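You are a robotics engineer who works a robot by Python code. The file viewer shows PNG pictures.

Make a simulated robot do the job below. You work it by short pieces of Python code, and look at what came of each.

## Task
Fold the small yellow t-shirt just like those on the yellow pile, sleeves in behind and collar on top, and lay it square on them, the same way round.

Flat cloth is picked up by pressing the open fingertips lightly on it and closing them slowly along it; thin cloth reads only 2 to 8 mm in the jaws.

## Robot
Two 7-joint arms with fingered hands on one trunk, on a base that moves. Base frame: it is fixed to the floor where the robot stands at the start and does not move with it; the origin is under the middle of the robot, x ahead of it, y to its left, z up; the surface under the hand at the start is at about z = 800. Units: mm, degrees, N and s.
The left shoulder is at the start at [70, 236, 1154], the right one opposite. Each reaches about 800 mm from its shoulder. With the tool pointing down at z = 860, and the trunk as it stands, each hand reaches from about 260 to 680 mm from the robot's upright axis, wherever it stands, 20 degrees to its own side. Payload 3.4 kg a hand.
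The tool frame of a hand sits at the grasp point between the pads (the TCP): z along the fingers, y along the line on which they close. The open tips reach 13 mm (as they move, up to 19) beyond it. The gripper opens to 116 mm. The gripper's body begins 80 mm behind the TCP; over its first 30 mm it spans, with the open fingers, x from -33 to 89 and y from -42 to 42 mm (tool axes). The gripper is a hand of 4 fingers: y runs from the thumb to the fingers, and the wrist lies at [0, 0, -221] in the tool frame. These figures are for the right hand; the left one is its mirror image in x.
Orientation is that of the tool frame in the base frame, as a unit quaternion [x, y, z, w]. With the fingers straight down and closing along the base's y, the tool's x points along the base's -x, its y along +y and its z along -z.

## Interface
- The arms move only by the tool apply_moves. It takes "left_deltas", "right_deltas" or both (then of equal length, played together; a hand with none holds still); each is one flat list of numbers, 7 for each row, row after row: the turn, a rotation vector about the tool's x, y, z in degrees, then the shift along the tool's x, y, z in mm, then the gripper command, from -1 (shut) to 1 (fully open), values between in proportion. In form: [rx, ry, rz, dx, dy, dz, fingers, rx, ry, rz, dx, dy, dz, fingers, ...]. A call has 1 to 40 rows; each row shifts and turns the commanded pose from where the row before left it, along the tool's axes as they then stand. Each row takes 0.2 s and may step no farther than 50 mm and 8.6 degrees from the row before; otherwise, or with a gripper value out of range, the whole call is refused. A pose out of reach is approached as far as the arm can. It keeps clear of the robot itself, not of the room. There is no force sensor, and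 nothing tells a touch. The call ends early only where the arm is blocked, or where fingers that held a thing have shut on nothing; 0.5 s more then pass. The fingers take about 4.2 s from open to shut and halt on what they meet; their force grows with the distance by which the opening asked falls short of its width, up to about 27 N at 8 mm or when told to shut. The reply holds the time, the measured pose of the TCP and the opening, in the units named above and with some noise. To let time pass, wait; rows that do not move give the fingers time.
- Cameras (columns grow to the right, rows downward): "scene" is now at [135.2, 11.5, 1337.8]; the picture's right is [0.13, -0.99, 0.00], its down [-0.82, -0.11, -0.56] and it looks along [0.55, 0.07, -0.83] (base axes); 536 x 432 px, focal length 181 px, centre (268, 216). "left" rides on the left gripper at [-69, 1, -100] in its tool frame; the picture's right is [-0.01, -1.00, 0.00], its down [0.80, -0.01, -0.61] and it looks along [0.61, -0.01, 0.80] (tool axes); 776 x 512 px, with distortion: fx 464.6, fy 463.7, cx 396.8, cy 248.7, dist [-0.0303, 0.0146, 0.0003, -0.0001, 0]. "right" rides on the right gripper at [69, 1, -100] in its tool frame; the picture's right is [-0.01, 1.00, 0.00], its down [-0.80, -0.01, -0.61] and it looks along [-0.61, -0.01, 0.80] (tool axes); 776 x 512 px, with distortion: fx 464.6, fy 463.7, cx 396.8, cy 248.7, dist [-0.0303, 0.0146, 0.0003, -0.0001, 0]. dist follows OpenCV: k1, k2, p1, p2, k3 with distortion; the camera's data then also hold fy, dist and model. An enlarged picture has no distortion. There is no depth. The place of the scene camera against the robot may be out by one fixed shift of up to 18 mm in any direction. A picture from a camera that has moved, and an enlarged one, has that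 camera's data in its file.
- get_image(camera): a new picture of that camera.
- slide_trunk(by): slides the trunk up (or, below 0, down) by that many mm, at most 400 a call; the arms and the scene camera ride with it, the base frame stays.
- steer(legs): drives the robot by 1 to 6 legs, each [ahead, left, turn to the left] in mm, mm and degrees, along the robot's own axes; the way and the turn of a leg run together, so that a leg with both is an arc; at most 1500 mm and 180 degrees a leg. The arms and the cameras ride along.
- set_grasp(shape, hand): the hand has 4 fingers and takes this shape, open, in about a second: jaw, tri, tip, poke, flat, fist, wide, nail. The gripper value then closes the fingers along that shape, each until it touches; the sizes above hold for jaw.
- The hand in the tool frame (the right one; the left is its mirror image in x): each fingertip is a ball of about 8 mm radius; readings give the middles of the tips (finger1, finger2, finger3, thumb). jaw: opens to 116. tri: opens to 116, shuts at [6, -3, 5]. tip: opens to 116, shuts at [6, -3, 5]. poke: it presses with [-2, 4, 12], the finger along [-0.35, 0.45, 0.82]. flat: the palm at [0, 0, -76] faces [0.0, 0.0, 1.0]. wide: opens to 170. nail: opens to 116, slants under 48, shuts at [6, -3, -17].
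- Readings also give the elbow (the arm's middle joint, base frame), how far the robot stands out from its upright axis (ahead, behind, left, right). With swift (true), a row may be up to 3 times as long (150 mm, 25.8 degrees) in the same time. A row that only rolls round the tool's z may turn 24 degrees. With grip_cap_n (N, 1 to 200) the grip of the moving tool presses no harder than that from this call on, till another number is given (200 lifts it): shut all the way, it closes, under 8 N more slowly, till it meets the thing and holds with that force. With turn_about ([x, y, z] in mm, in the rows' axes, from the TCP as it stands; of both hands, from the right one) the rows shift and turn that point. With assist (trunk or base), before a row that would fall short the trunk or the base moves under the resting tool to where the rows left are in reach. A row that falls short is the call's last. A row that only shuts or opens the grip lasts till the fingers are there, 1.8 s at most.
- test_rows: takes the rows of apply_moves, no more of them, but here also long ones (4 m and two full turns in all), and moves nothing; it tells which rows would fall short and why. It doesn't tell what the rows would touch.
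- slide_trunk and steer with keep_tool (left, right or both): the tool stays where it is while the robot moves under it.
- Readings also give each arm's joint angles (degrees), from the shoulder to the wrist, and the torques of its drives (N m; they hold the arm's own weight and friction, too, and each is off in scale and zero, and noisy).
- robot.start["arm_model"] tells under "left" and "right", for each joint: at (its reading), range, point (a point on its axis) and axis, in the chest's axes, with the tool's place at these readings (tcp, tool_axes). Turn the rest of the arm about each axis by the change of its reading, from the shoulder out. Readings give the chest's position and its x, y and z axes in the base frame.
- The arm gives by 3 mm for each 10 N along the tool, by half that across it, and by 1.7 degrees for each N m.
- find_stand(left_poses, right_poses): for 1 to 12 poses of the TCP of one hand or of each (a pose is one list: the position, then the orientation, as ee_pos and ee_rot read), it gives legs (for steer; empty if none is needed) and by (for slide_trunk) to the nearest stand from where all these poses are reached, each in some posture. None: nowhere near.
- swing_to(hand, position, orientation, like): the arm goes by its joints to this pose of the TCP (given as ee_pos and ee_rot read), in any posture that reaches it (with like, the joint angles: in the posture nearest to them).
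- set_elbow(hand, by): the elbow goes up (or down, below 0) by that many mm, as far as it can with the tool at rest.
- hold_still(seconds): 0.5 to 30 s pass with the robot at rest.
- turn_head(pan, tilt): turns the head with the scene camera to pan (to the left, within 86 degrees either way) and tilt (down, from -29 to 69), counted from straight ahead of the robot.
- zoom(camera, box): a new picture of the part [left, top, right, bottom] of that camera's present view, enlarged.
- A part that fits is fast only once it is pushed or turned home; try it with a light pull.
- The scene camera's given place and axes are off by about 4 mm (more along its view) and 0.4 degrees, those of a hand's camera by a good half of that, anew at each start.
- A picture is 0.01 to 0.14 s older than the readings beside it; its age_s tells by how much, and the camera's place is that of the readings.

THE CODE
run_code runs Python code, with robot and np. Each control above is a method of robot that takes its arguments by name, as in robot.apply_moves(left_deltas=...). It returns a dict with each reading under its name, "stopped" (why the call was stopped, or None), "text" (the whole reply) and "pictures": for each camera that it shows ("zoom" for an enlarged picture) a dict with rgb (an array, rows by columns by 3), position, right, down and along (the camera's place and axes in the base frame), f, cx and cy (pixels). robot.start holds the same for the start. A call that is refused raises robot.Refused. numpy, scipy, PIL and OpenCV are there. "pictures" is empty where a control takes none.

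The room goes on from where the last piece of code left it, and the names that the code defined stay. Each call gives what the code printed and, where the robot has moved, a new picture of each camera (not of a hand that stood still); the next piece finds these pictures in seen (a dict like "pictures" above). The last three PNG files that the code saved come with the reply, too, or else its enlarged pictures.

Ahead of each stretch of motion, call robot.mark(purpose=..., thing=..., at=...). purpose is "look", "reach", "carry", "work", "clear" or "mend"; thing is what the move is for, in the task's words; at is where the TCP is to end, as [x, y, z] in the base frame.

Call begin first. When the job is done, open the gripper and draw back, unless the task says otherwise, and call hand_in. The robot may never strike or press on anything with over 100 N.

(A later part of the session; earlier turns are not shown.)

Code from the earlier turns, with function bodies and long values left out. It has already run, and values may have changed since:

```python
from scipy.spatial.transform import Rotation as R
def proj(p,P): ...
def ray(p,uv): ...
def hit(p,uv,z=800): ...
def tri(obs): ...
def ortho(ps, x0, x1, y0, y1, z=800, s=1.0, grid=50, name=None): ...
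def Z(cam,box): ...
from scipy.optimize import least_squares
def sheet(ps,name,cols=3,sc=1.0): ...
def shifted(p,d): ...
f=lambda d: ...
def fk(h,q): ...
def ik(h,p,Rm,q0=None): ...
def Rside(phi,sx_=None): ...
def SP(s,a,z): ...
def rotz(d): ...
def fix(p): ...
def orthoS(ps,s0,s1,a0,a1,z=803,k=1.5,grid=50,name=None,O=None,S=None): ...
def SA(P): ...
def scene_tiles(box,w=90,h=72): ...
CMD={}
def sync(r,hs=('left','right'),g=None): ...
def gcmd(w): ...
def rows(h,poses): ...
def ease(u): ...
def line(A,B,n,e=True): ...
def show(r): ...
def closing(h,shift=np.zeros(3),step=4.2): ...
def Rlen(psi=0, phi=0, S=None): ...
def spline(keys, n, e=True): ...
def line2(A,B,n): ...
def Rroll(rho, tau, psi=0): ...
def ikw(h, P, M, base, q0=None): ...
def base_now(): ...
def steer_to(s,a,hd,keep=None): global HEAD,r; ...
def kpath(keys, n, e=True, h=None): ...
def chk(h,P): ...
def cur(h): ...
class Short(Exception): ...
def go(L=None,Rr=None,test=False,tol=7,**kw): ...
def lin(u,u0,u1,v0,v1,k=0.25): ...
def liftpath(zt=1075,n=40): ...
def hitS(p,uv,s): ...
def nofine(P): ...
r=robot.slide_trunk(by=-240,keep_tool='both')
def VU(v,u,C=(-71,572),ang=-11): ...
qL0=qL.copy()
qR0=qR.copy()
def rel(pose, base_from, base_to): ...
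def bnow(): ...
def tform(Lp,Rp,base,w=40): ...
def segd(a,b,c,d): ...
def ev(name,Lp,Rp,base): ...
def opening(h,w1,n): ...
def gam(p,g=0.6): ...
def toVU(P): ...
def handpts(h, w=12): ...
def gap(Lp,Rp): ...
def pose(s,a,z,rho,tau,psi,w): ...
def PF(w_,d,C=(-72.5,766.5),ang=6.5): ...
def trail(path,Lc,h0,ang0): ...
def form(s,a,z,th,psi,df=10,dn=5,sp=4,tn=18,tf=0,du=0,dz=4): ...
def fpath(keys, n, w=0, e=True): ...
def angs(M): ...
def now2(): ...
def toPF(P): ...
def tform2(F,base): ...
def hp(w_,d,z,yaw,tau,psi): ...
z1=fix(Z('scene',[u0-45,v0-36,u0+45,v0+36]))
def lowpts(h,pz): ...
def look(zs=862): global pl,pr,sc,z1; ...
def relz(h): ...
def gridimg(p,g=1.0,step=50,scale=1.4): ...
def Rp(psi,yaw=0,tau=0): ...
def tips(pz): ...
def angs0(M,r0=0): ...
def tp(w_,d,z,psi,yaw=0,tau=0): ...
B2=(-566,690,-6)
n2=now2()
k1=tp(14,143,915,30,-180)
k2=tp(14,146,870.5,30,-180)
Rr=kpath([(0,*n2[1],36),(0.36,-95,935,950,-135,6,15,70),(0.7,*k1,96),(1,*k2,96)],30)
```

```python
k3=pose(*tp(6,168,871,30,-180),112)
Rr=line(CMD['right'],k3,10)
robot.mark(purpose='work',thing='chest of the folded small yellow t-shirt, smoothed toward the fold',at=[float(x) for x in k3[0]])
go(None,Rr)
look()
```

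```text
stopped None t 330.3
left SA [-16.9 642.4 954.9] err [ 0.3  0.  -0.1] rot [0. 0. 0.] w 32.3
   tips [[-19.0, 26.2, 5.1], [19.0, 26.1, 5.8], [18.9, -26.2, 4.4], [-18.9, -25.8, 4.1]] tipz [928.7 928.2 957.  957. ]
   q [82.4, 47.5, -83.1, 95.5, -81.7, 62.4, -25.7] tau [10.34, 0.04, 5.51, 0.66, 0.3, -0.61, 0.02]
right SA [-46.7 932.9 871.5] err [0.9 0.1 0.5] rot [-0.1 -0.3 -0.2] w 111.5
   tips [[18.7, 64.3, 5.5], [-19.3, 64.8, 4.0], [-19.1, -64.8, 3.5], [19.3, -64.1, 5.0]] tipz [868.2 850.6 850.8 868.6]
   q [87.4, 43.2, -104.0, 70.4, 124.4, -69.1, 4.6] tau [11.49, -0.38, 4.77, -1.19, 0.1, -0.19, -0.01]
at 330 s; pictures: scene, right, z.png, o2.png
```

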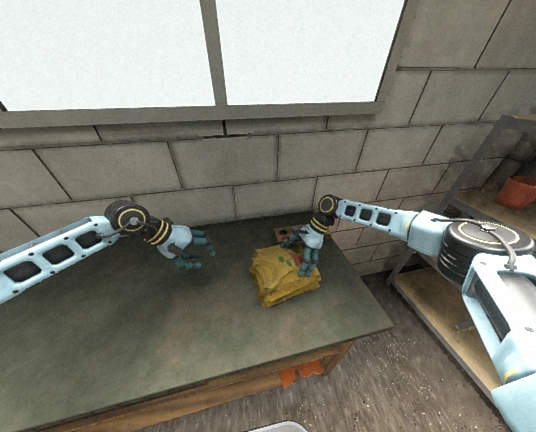

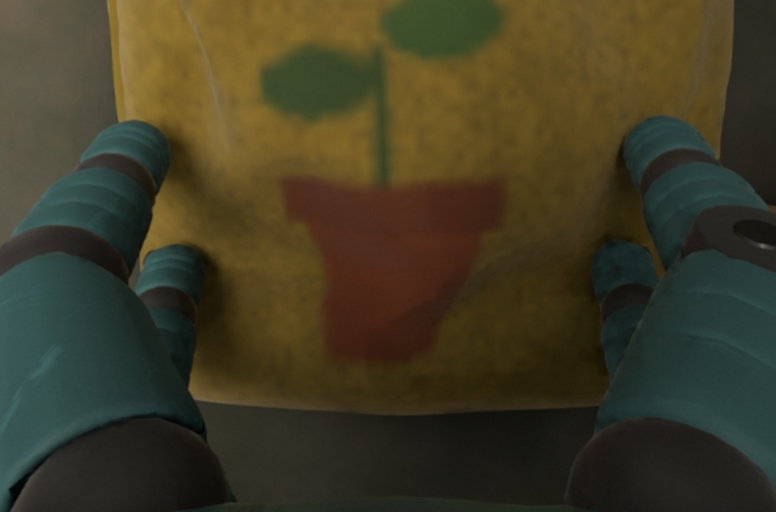

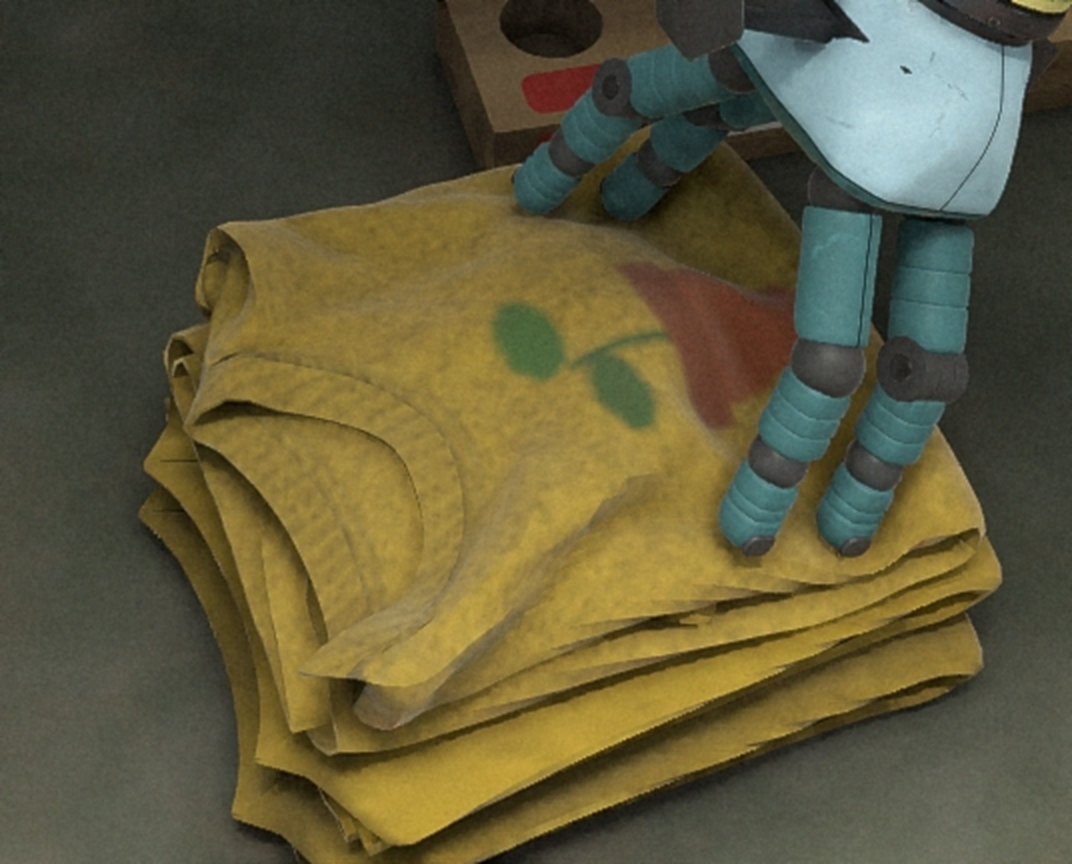

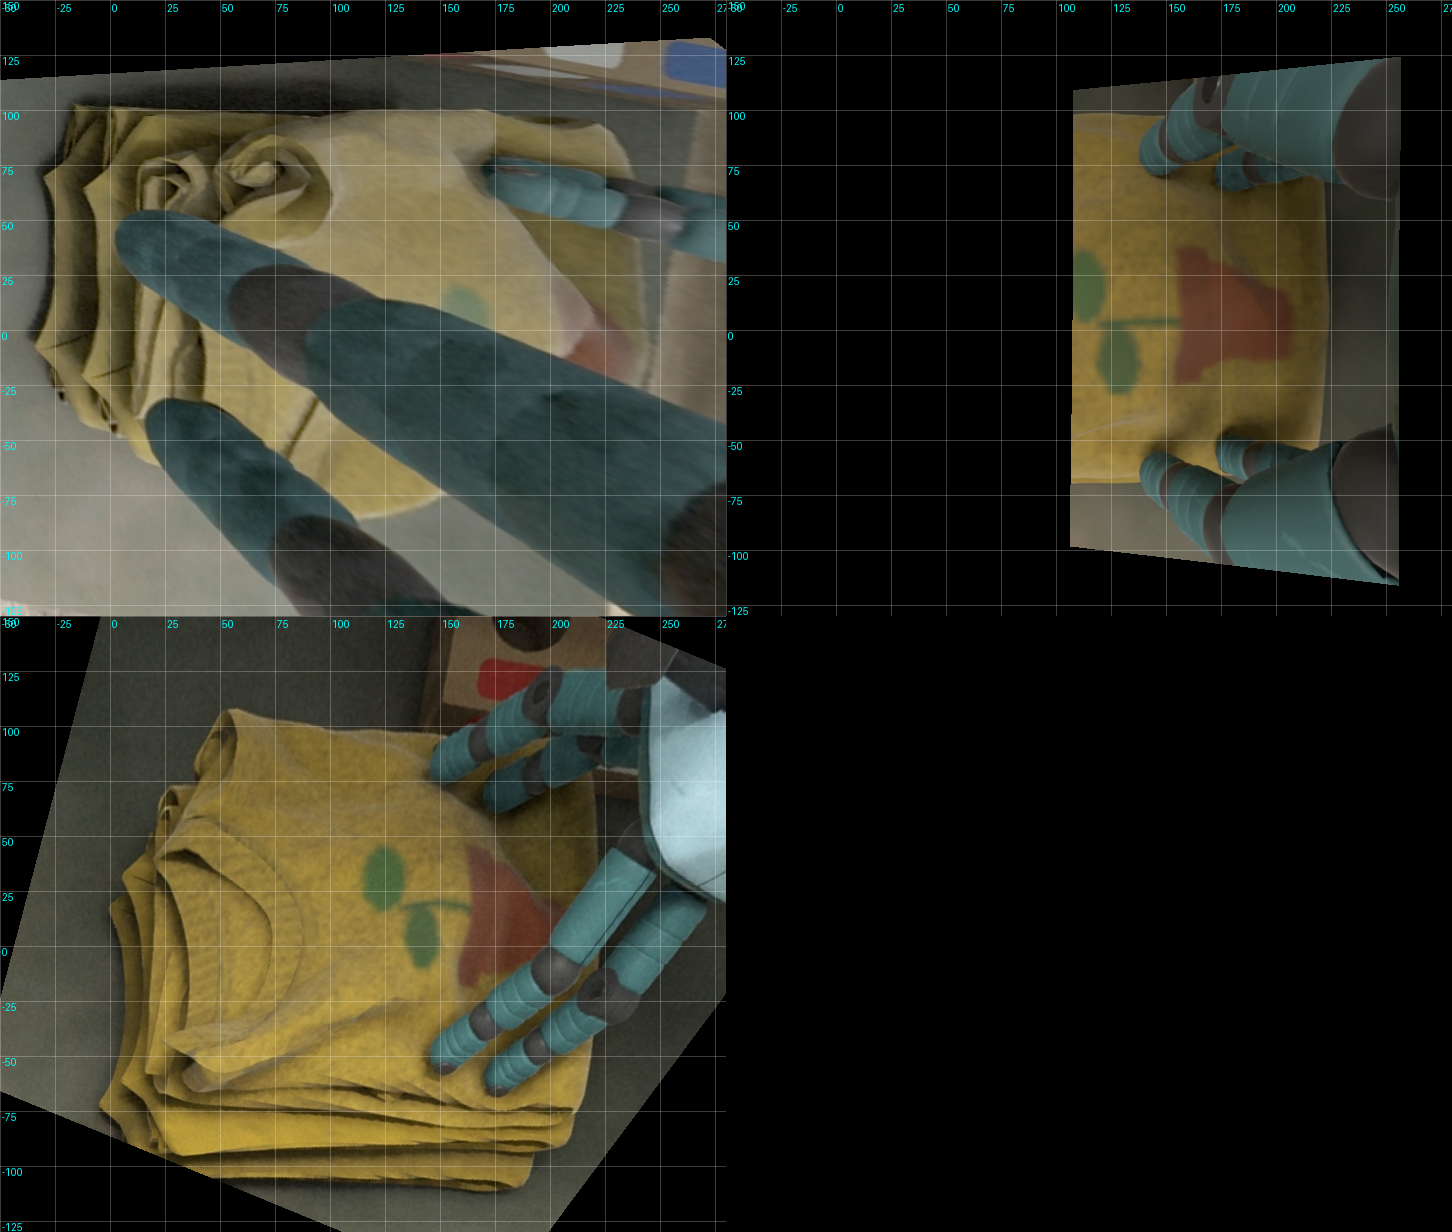

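```python
k3=pose(*tp(0.5,176,870.3,30,-180),116)
go(None,line(CMD['right'],k3,6))
look()
```

```text
stopped None t 332.3
left SA [-16.8 642.3 954.8] err [ 0.4 -0.1 -0.2] rot [ 0.1  0.1 -0. ] w 32.3
   tips [[-19.0, 26.2, 5.1], [19.0, 26.1, 5.8], [18.9, -26.2, 4.4], [-18.9, -25.8, 4.1]] tipz [928.5 928.2 957.  956.9]
   q [82.4, 47.5, -83.1, 95.5, -81.7, 62.4, -25.7] tau [10.59, 0.19, 5.59, 0.85, 0.27, -0.61, 0.04]
right SA [-51.5 941.2 871.2] err [ 0.6 -0.1  0.9] rot [-0.1 -0.3 -0.2] w 115.5
   tips [[18.5, 65.8, 4.7], [-19.8, 67.4, 3.8], [-19.1, -67.2, 4.0], [19.3, -65.9, 5.0]] tipz [868.5 850.2 850.1 868.3]
   q [87.4, 44.9, -103.9, 71.5, 124.1, -69.3, 4.1] tau [11.62, 0.88, 4.63, -0.45, 0.05, -0.31, 0.01]
at 334 s; pictures: scene, right, z.png, o2.png
```

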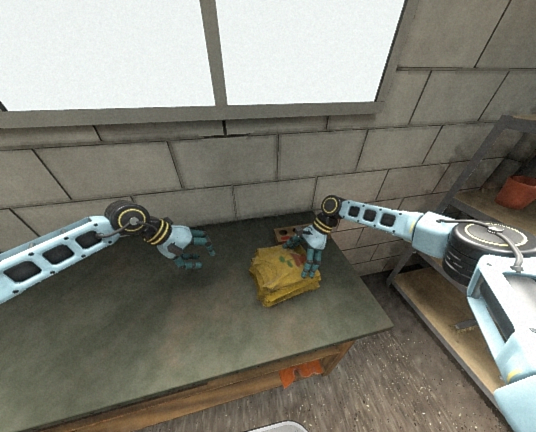

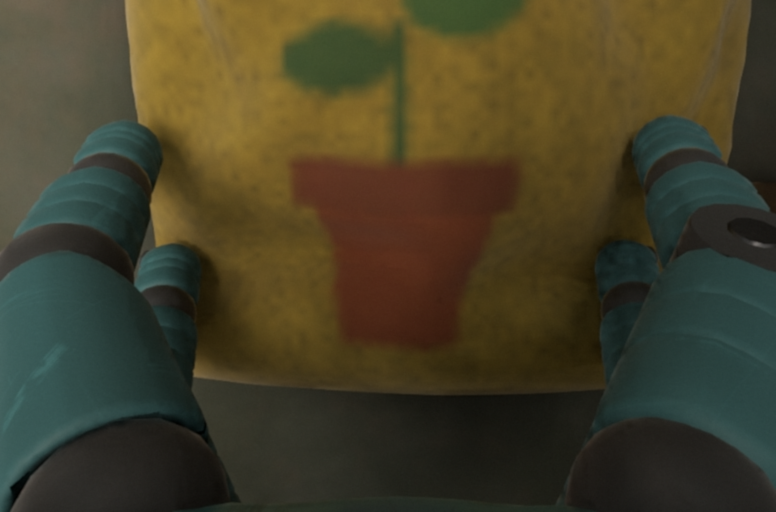

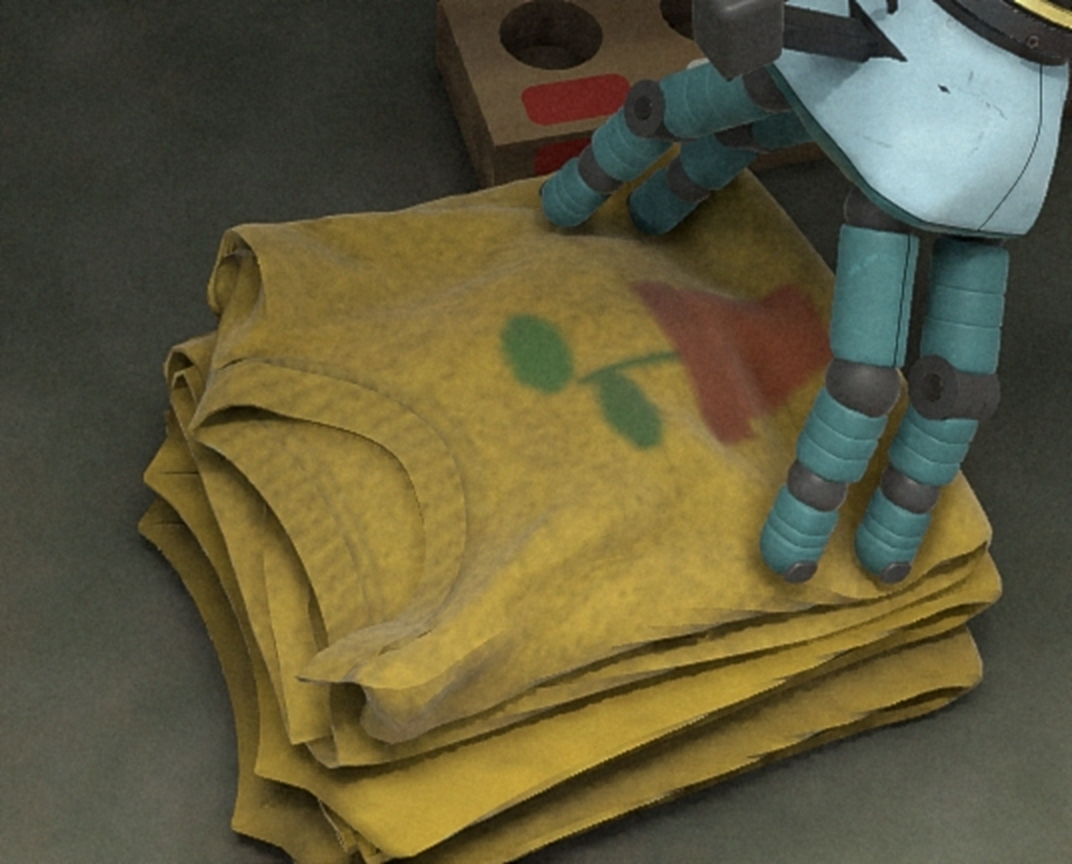

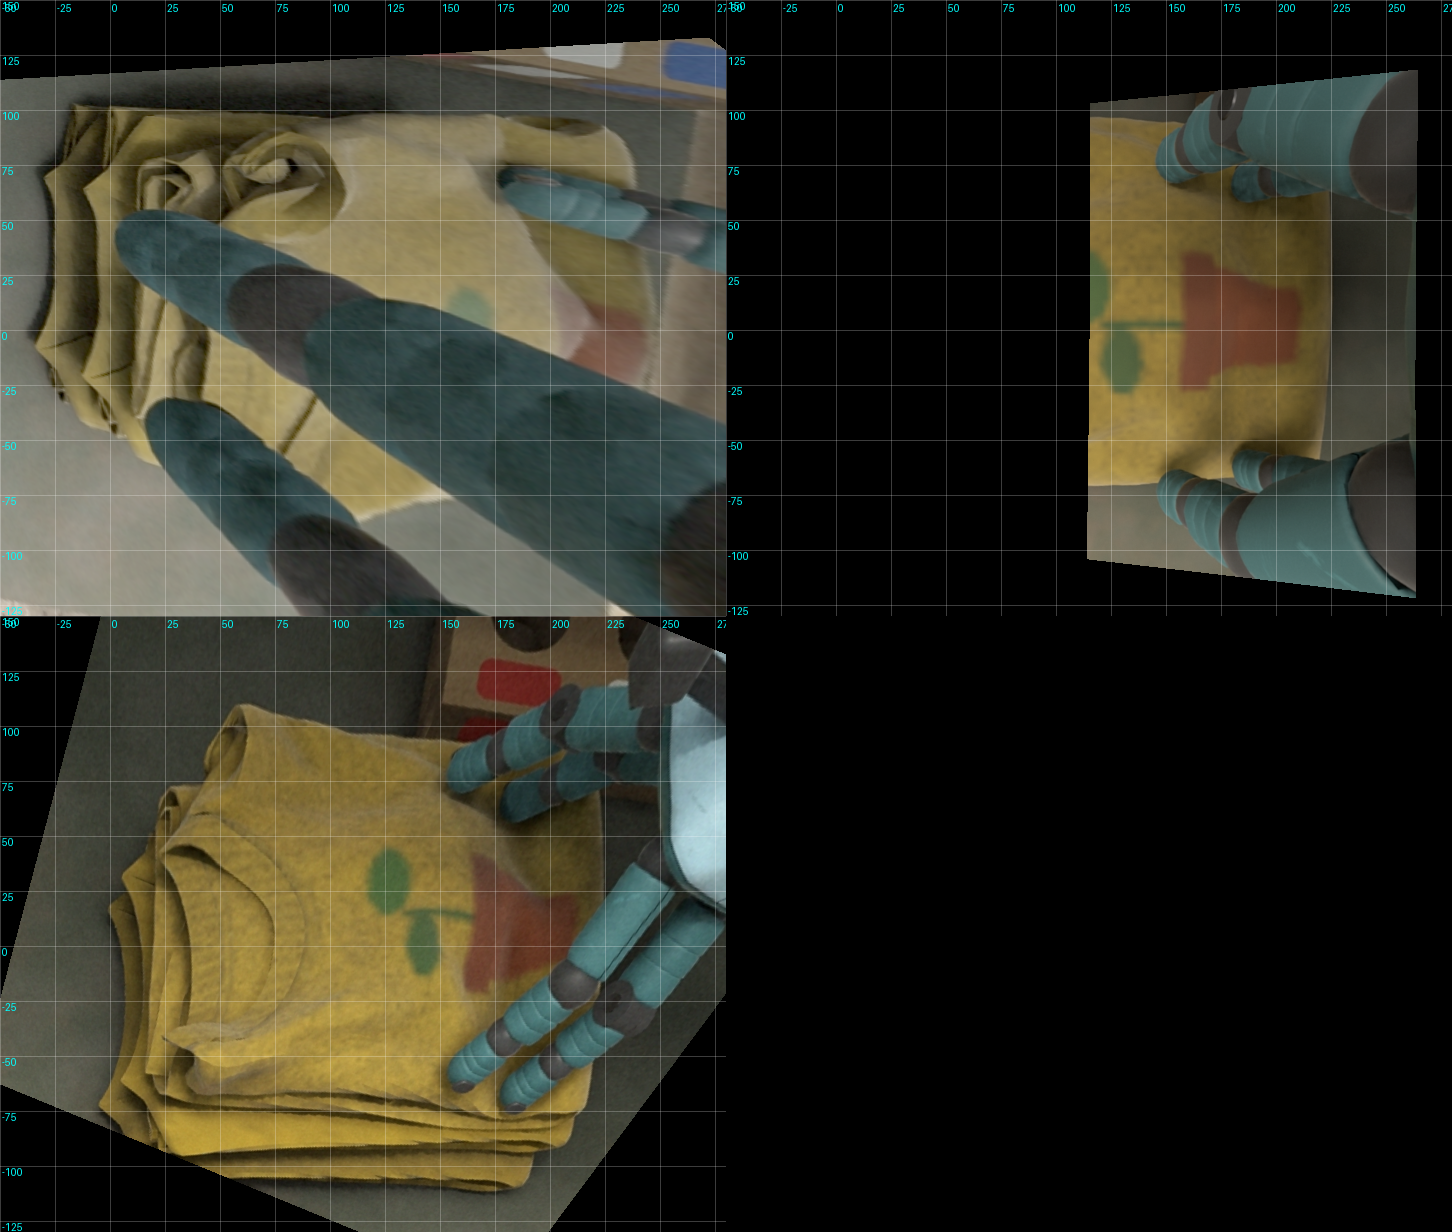

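```python
zl=Z('left',[440,20,720,205])
gridimg(zl,0.6).save('a.png'); gridimg(z1,1,scale=2).save('c.png')
```

```text
at 334 s; pictures: a.png, c.png
```

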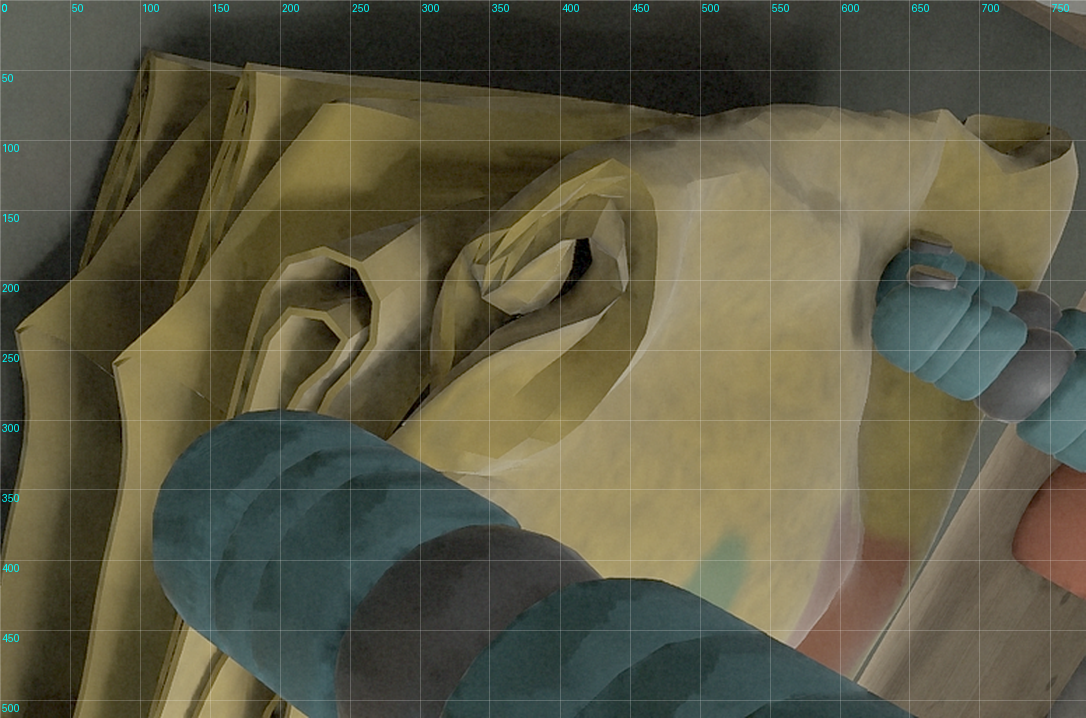

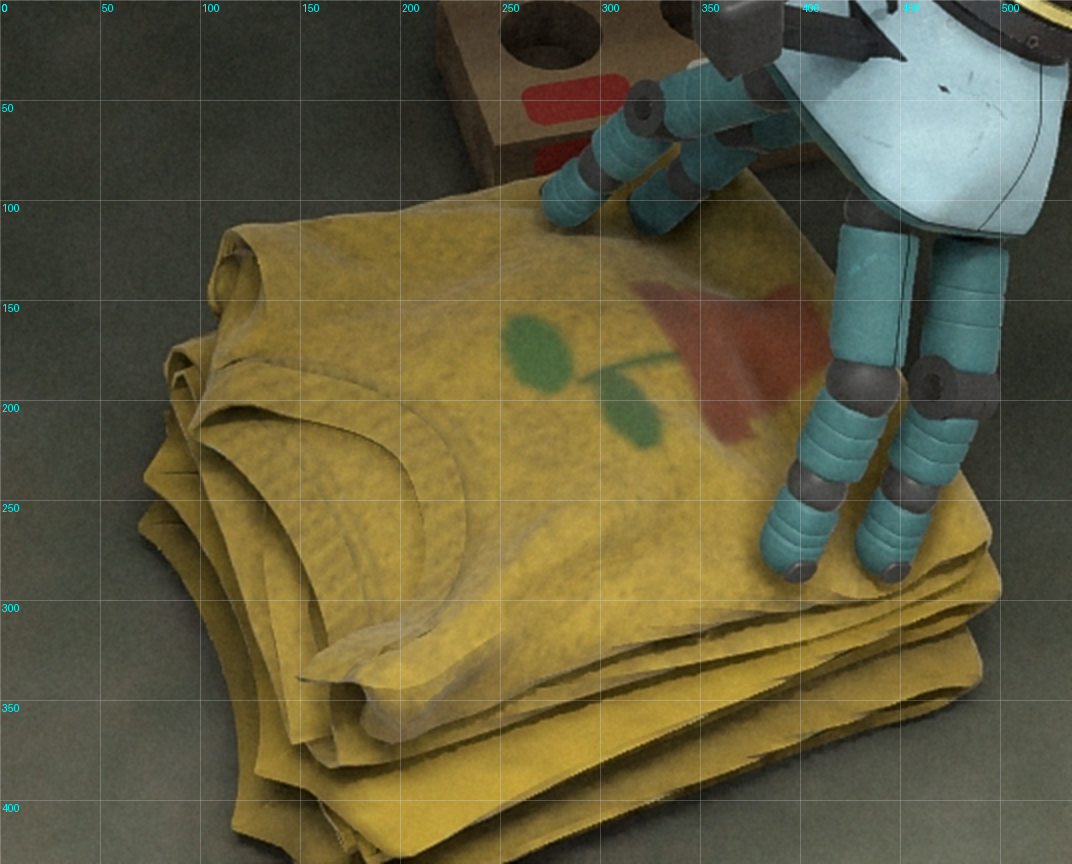

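```python
pts={'far roll top':[(z1,(122,117)),(zl,(462,150))],
'far roll outer':[(z1,(113,116)),(zl,(437,116))],
'far roll inner':[(z1,(130,145)),(zl,(455,245))],
'far roll bottom':[(z1,(108,155)),(zl,(315,230))],
'hem far':[(z1,(88,174)),(zl,(250,185))],
'pile far collar':[(z1,(72,238)),(zl,(81,257))],
'leaf far top':[(z1,(262,158)),(zl,(520,382))],
'pot rim far':[(z1,(316,142)),(zl,(605,355))]}
for k,v in pts.items():
    o=tri([(a_,np.array(b_,float)) for a_,b_ in v]); print(k,toPF(o[0]),[np.round(np.linalg.norm(x)) for x in o[1]])
for z_ in (860,870,880): print(z_,'near collar pt',toPF(hit(z1,(149,339),z_)),'near corner top',toPF(hit(z1,(183,341),z_)),'near corner low',toPF(hit(z1,(196,370),z_)),'far collar',toPF(hit(z1,(95,217),z_)))
```

```text
far roll top [ 88.3  56.8 885.4] [np.float64(3.0), np.float64(10.0)]
far roll outer [ 93.9  52.6 881.1] [np.float64(2.0), np.float64(5.0)]
far roll inner [ 68.8  56.  887.8] [np.float64(10.0), np.float64(32.0)]
far roll bottom [ 71.   40.4 873.1] [np.float64(2.0), np.float64(6.0)]
hem far [ 75.4  29.7 859.7] [np.float64(3.0), np.float64(8.0)]
pile far collar [ 53.5  11.3 834.6] [np.float64(3.0), np.float64(8.0)]
leaf far top [ 31.  122.4 880.8] [np.float64(2.0), np.float64(5.0)]
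pot rim far [ 32.8 159.2 878.8] [np.float64(5.0), np.float64(12.0)]
860 near collar pt [-40.   24.2 860. ] near corner top [-47.7  40.1 860. ] near corner low [-64.9  40.1 860. ] far collar [ 42.8  22.5 860. ]
870 near collar pt [-45.6  22.2 870. ] near corner top [-53.2  37.8 870. ] near corner low [-70.1  37.9 870. ] far collar [ 35.6  20.6 870. ]
880 near collar pt [-51.2  20.3 880. ] near corner top [-58.6  35.6 880. ] near corner low [-75.2  35.7 880. ] far collar [ 28.4  18.7 880. ]
at 334 s; pictures: none, as the robot has not moved
```

```python
n2=now2()
k1=tp(6.5,78,922,-30,0,1.2); k2=tp(6.5,82,876,-30,0,1.2)
print(np.round(tips(pose(*k2,107)),1))
L=kpath([(0,*n2[0],36),(0.36,-38,745,950,-38,4,-30,76),(0.7,*k1,107),(1,*k2,107)],28); chk('left',L)
print(min(round(gap(a_,CMD['right'])) for a_ in L))
robot.mark(purpose='reach',thing='shoulders of the folded small yellow t-shirt, to smooth them',at=[float(x) for x in L[-1][0]])
go(L,None)
look()
```

```text
[[-54.9 101.6 872.1]
 [ 68.1 100.3 874.3]
 [-54.9  68.7 853.1]
 [ 68.1  67.4 855.3]]
left 28 max turn 7.9 max step 18.1
39
stopped None t 339.9
left SA [-57.2 848.  876.7] err [-0.4  0.7  0.7] rot [-0.1 -0.2  0. ] w 106.4
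   tips [[-19.3, 62.6, 5.0], [18.9, 61.0, 5.1], [18.3, -61.5, 5.0], [-18.9, -60.2, 4.8]] tipz [853.7 872.7 874.5 856.1]
   q [79.9, 11.4, -93.4, 75.4, -91.8, 52.9, 74.7] tau [11.1, -1.77, 4.82, 0.72, 0.19, -0.49, 0.03]
right SA [-51.4 942.1 871.1] err [0.7 0.8 0.8] rot [-0.1 -0.3 -0.2] w 115.8
   tips [[18.5, 65.8, 4.7], [-18.0, 66.0, 5.5], [-18.9, -65.5, 4.4], [19.3, -65.9, 5.0]] tipz [868.4 849.6 849.7 868.2]
   q [87.0, 44.7, -103.9, 71.1, 124.1, -69.1, 3.8] tau [11.44, 0.07, 4.15, -0.89, -0.07, -0.3, -0.02]
at 340 s; pictures: scene, left, z.png, o2.png
```

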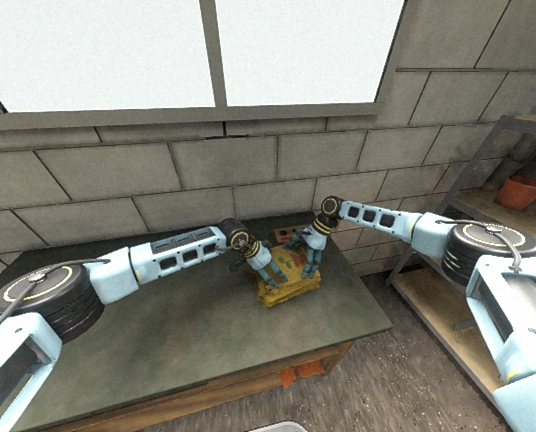

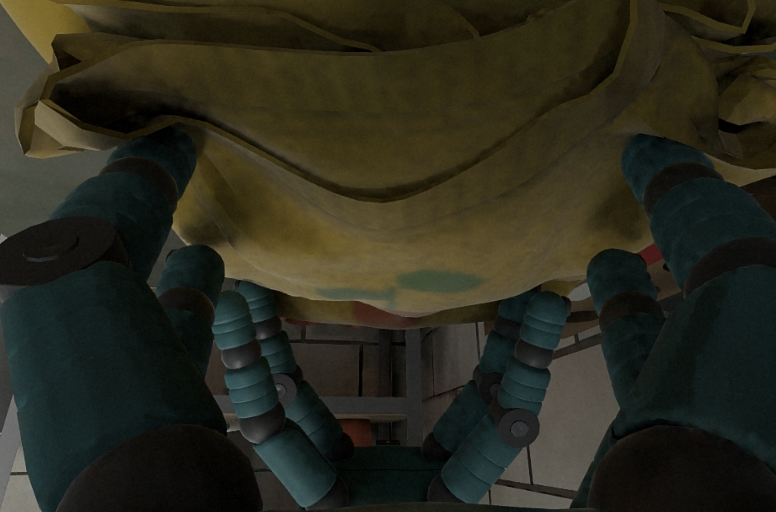

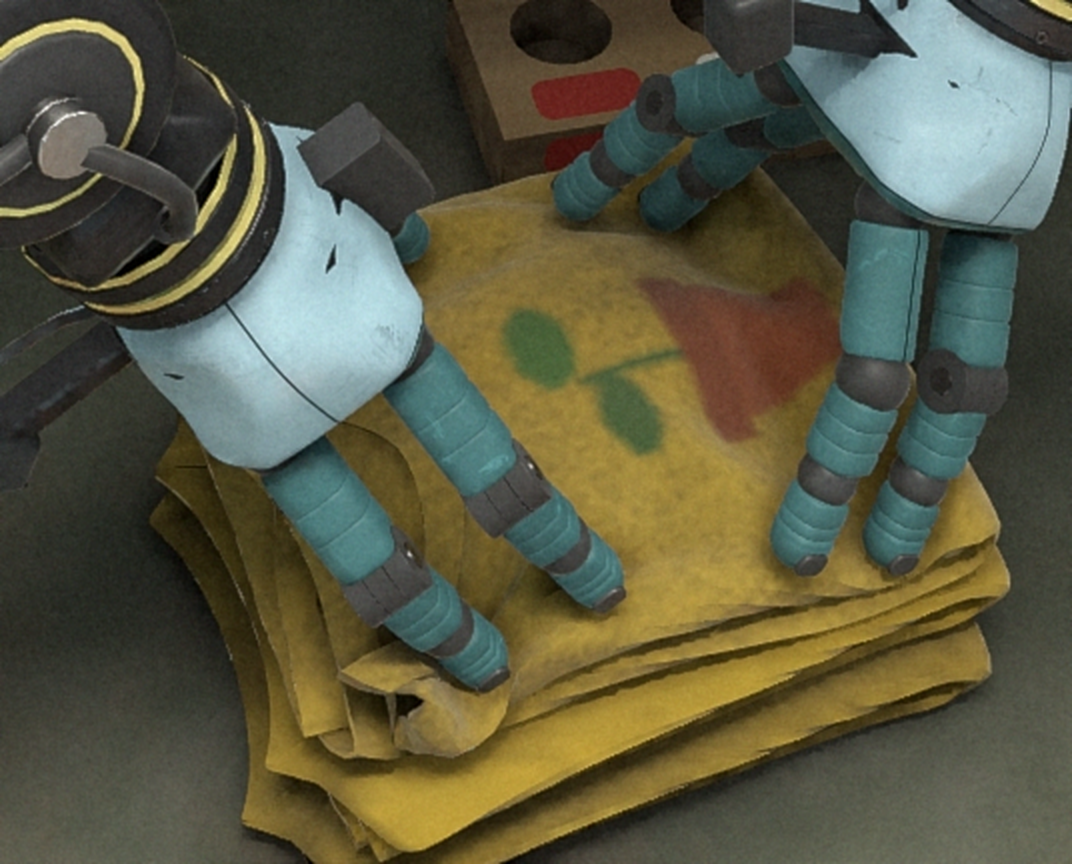

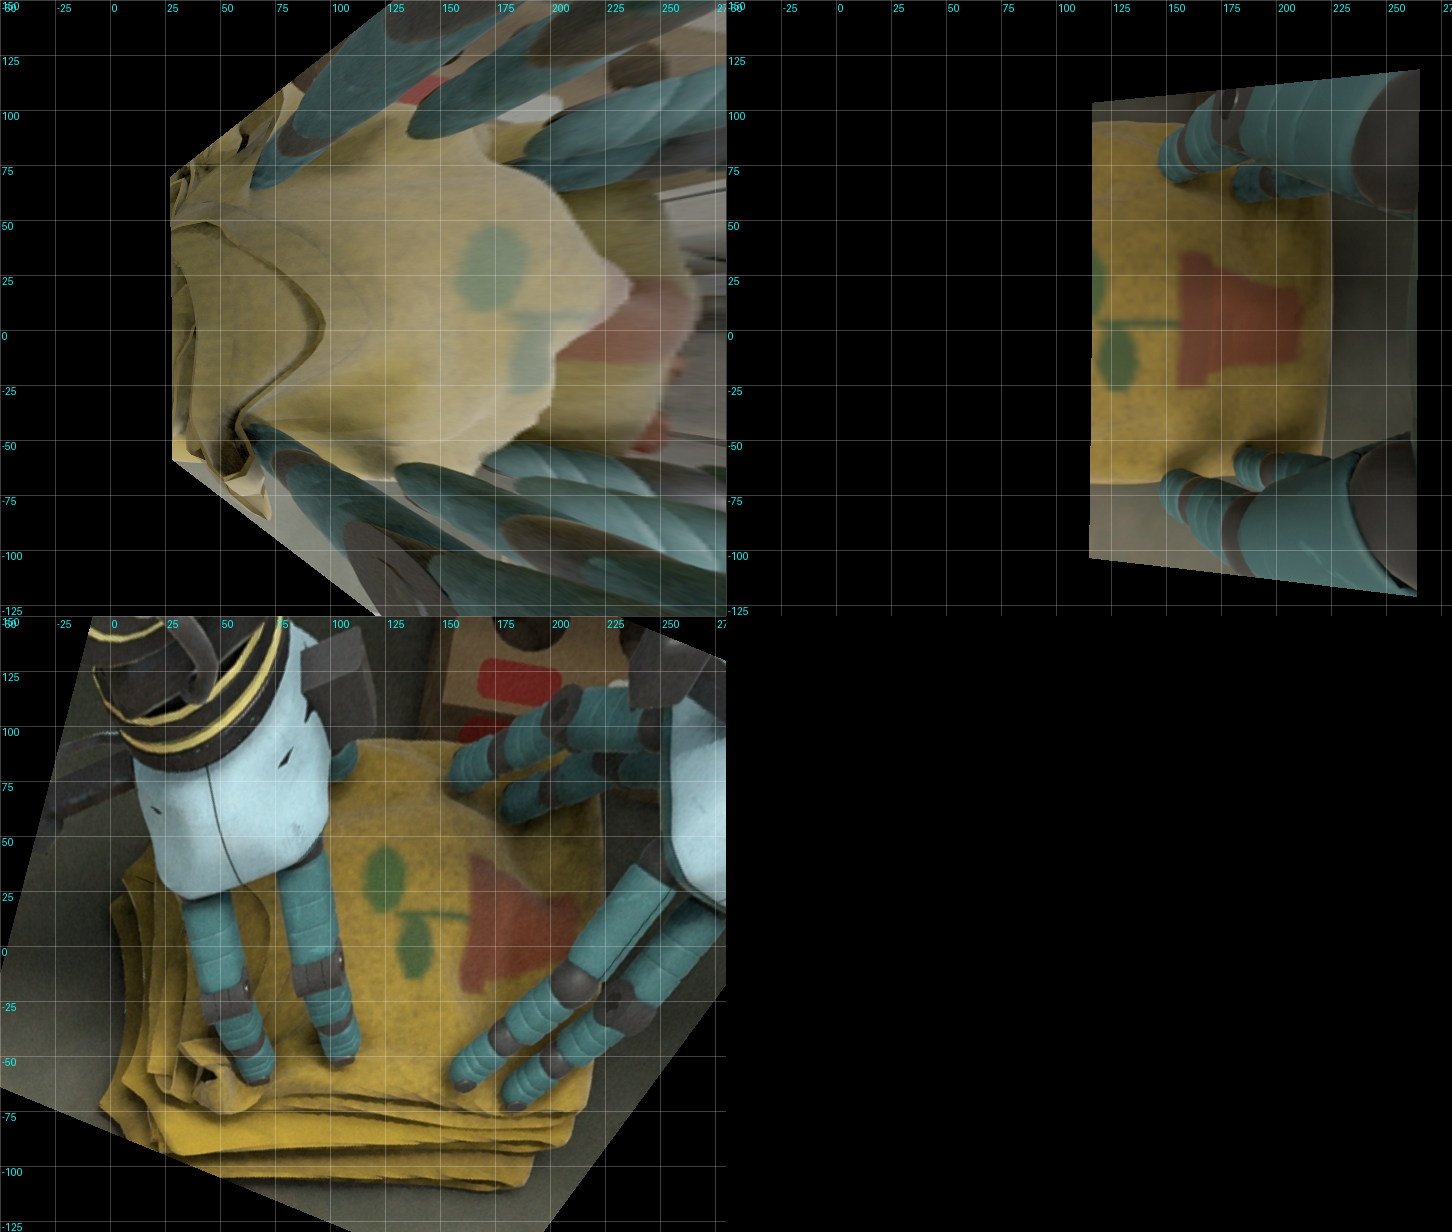

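```python
k3=pose(*tp(4.5,66,876,-30,0,1.2),116)
robot.mark(purpose='work',thing='shoulders of the folded small yellow t-shirt, smoothed toward the collar',at=[float(x) for x in k3[0]])
go(line(CMD['left'],k3,9),None)
look()
```

```text
stopped None t 342.6
left SA [-60.6 832.7 875.7] err [-0.1  1.2 -0.3] rot [-0.1 -0.2  0. ] w 114.6
   tips [[-18.5, 65.9, 4.4], [18.3, 66.2, 4.5], [19.7, -65.3, 3.8], [-18.9, -65.6, 4.2]] tipz [853.6 871.8 875.3 855.7]
   q [79.9, 14.9, -93.7, 79.4, -92.4, 52.6, 75.5] tau [11.4, -1.08, 5.09, 0.75, 0.18, -0.45, 0.04]
right SA [-51.4 942.1 871. ] err [0.7 0.8 0.7] rot [-0.1 -0.3 -0.2] w 115.4
   tips [[18.5, 65.8, 4.7], [-19.0, 66.1, 3.9], [-18.9, -65.5, 4.4], [19.3, -65.9, 5.0]] tipz [868.3 850.4 849.6 868.1]
   q [87.0, 44.7, -103.9, 71.1, 124.1, -69.2, 3.8] tau [11.22, 0.09, 4.34, -0.82, -0.02, -0.17, -0.04]
at 344 s; pictures: scene, left, z.png, o2.png
```

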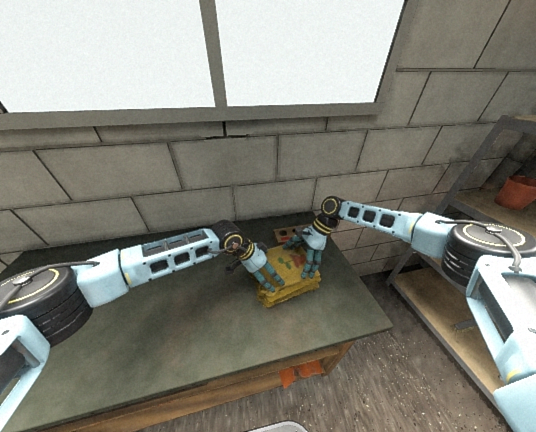

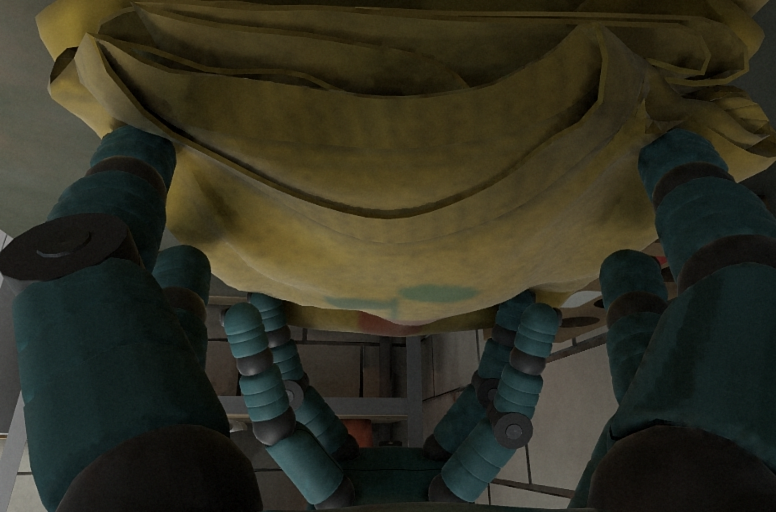

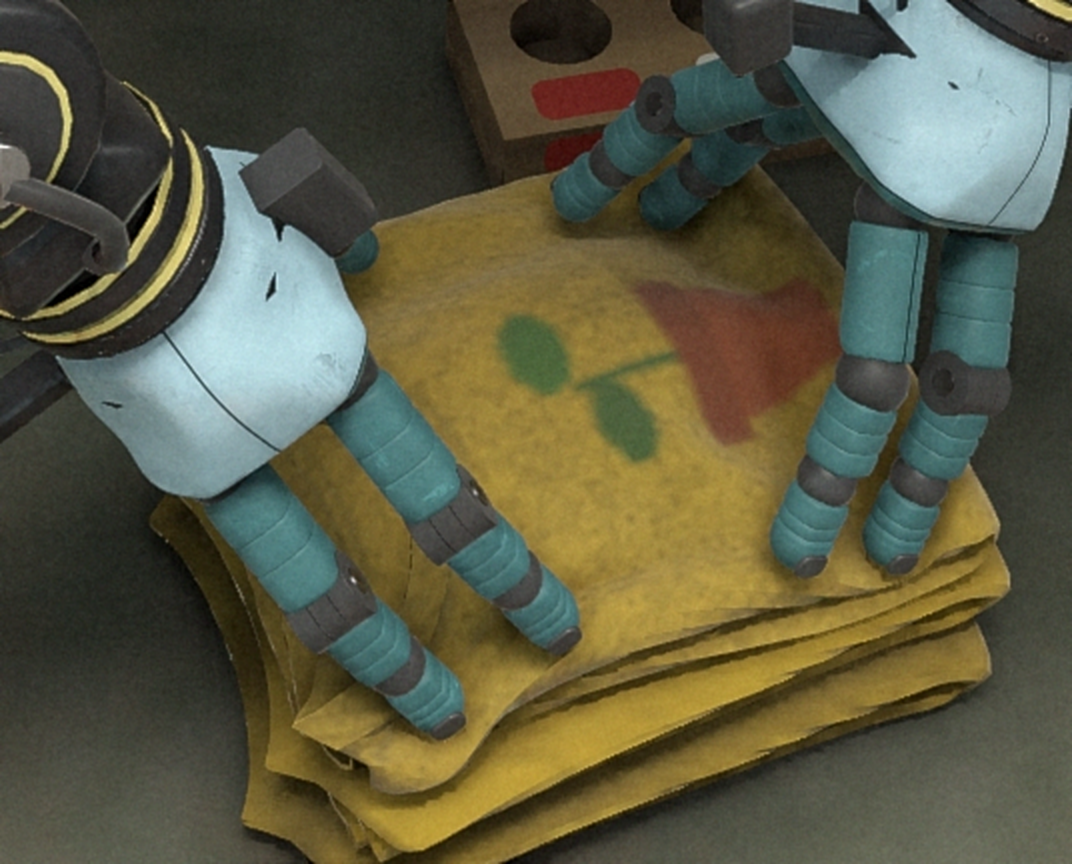

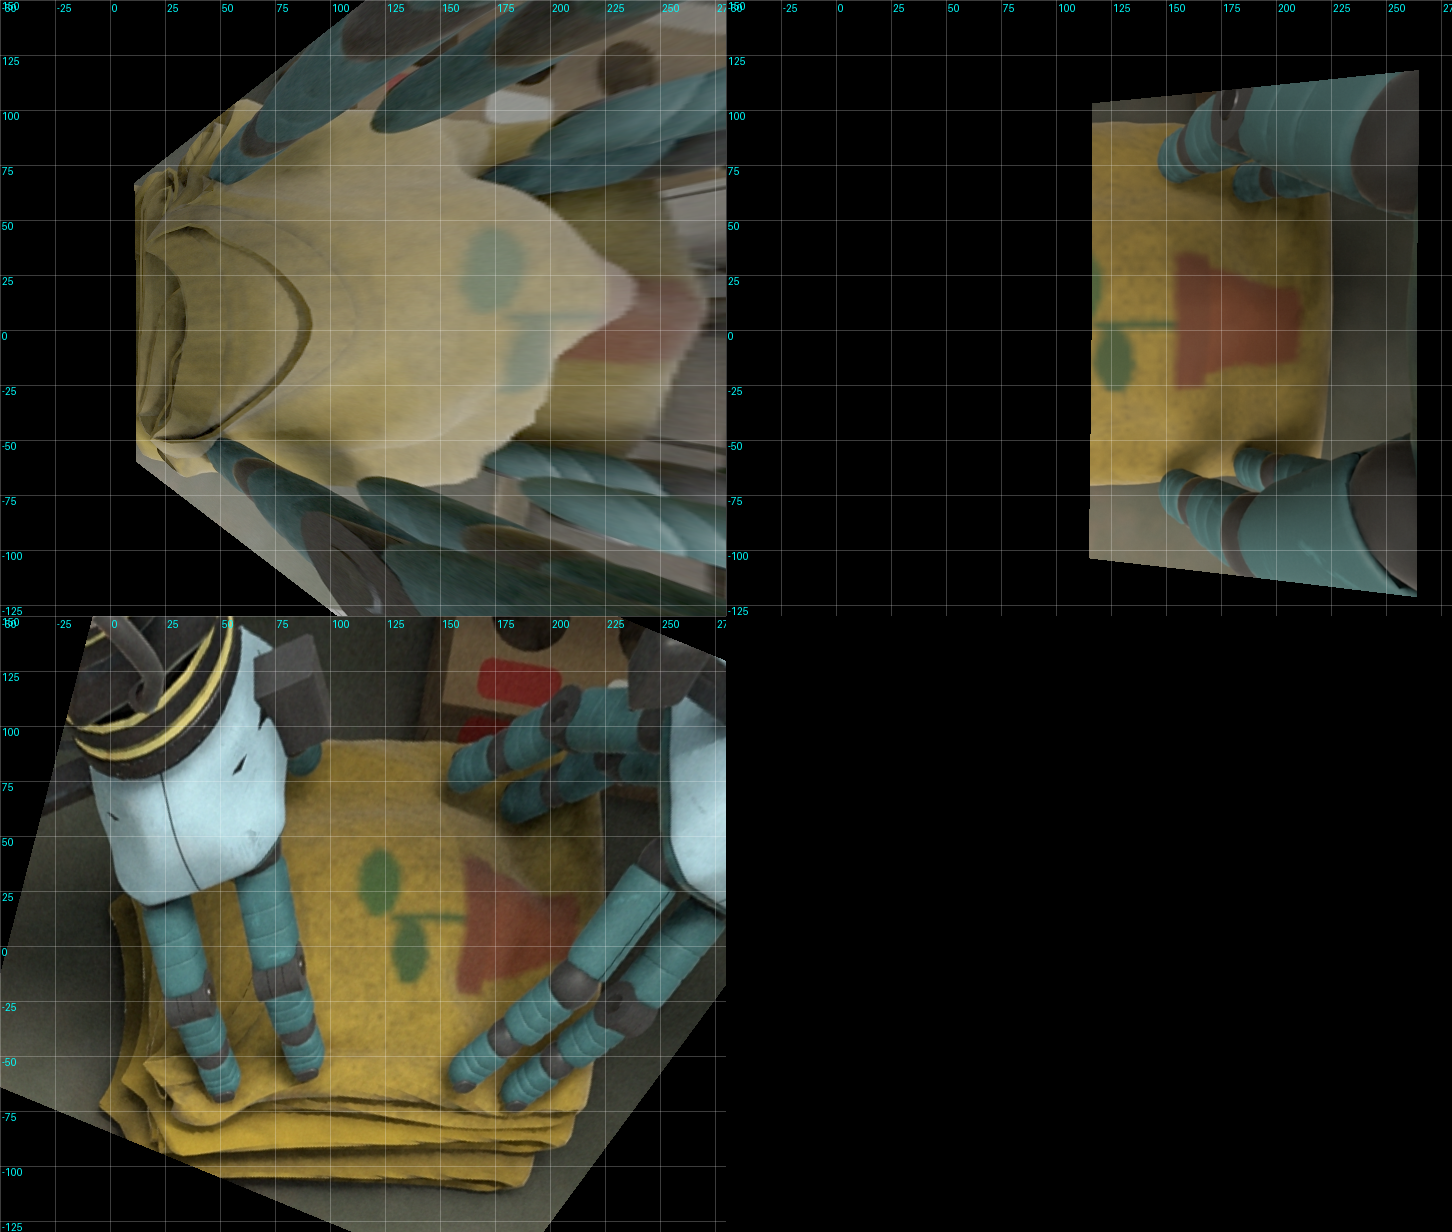

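```python
n2=now2()
def off(p6,ds,da,dz): return (p6[0]+ds,p6[1]+da,p6[2]+dz,*p6[3:])
L=kpath([(0,*n2[0],116),(0.42,*off(n2[0],0,-2,42),116),(1,*off(n2[0],-45,-135,105),116)],18)
Rr=kpath([(0,*n2[1],116),(0.42,*off(n2[1],0,2,42),116),(1,*off(n2[1],-75,115,110),116)],18)
robot.mark(purpose='clear',thing='folded small yellow t-shirt on the yellow pile',at=[float(x) for x in Rr[-1][0]])
go(L,Rr)
look(868)
```

```text
stopped None t 347.9
left SA [-105.7  697.3  981.1] err [-0.1  0.8  0.1] rot [ 0.  -0.1  0.1] w 113.8
   tips [[-18.5, 65.9, 4.4], [18.3, 66.2, 4.5], [19.7, -65.3, 3.8], [-18.8, -64.8, 3.8]] tipz [958.8 977.1 980.9 961.7]
   q [88.3, 46.1, -86.3, 112.3, -85.1, 63.2, 77.6] tau [9.63, -1.0, 5.3, -0.14, 0.23, -0.49, 0.04]
right SA [-126.7 1057.1  980.2] err [ 0.4  0.8 -0.1] rot [ 0.2  0.1 -0.1] w 115.5
   tips [[18.5, 65.8, 4.7], [-18.4, 65.7, 4.6], [-18.9, -66.0, 2.9], [19.3, -65.9, 5.0]] tipz [977.3 958.9 960.3 977.7]
   q [99.5, 68.5, -100.6, 84.2, 123.6, -87.1, 1.9] tau [9.56, -2.09, 6.12, -0.42, 0.44, -0.17, 0.0]
at 348 s; pictures: scene, right, left, z.png, o2.png
```

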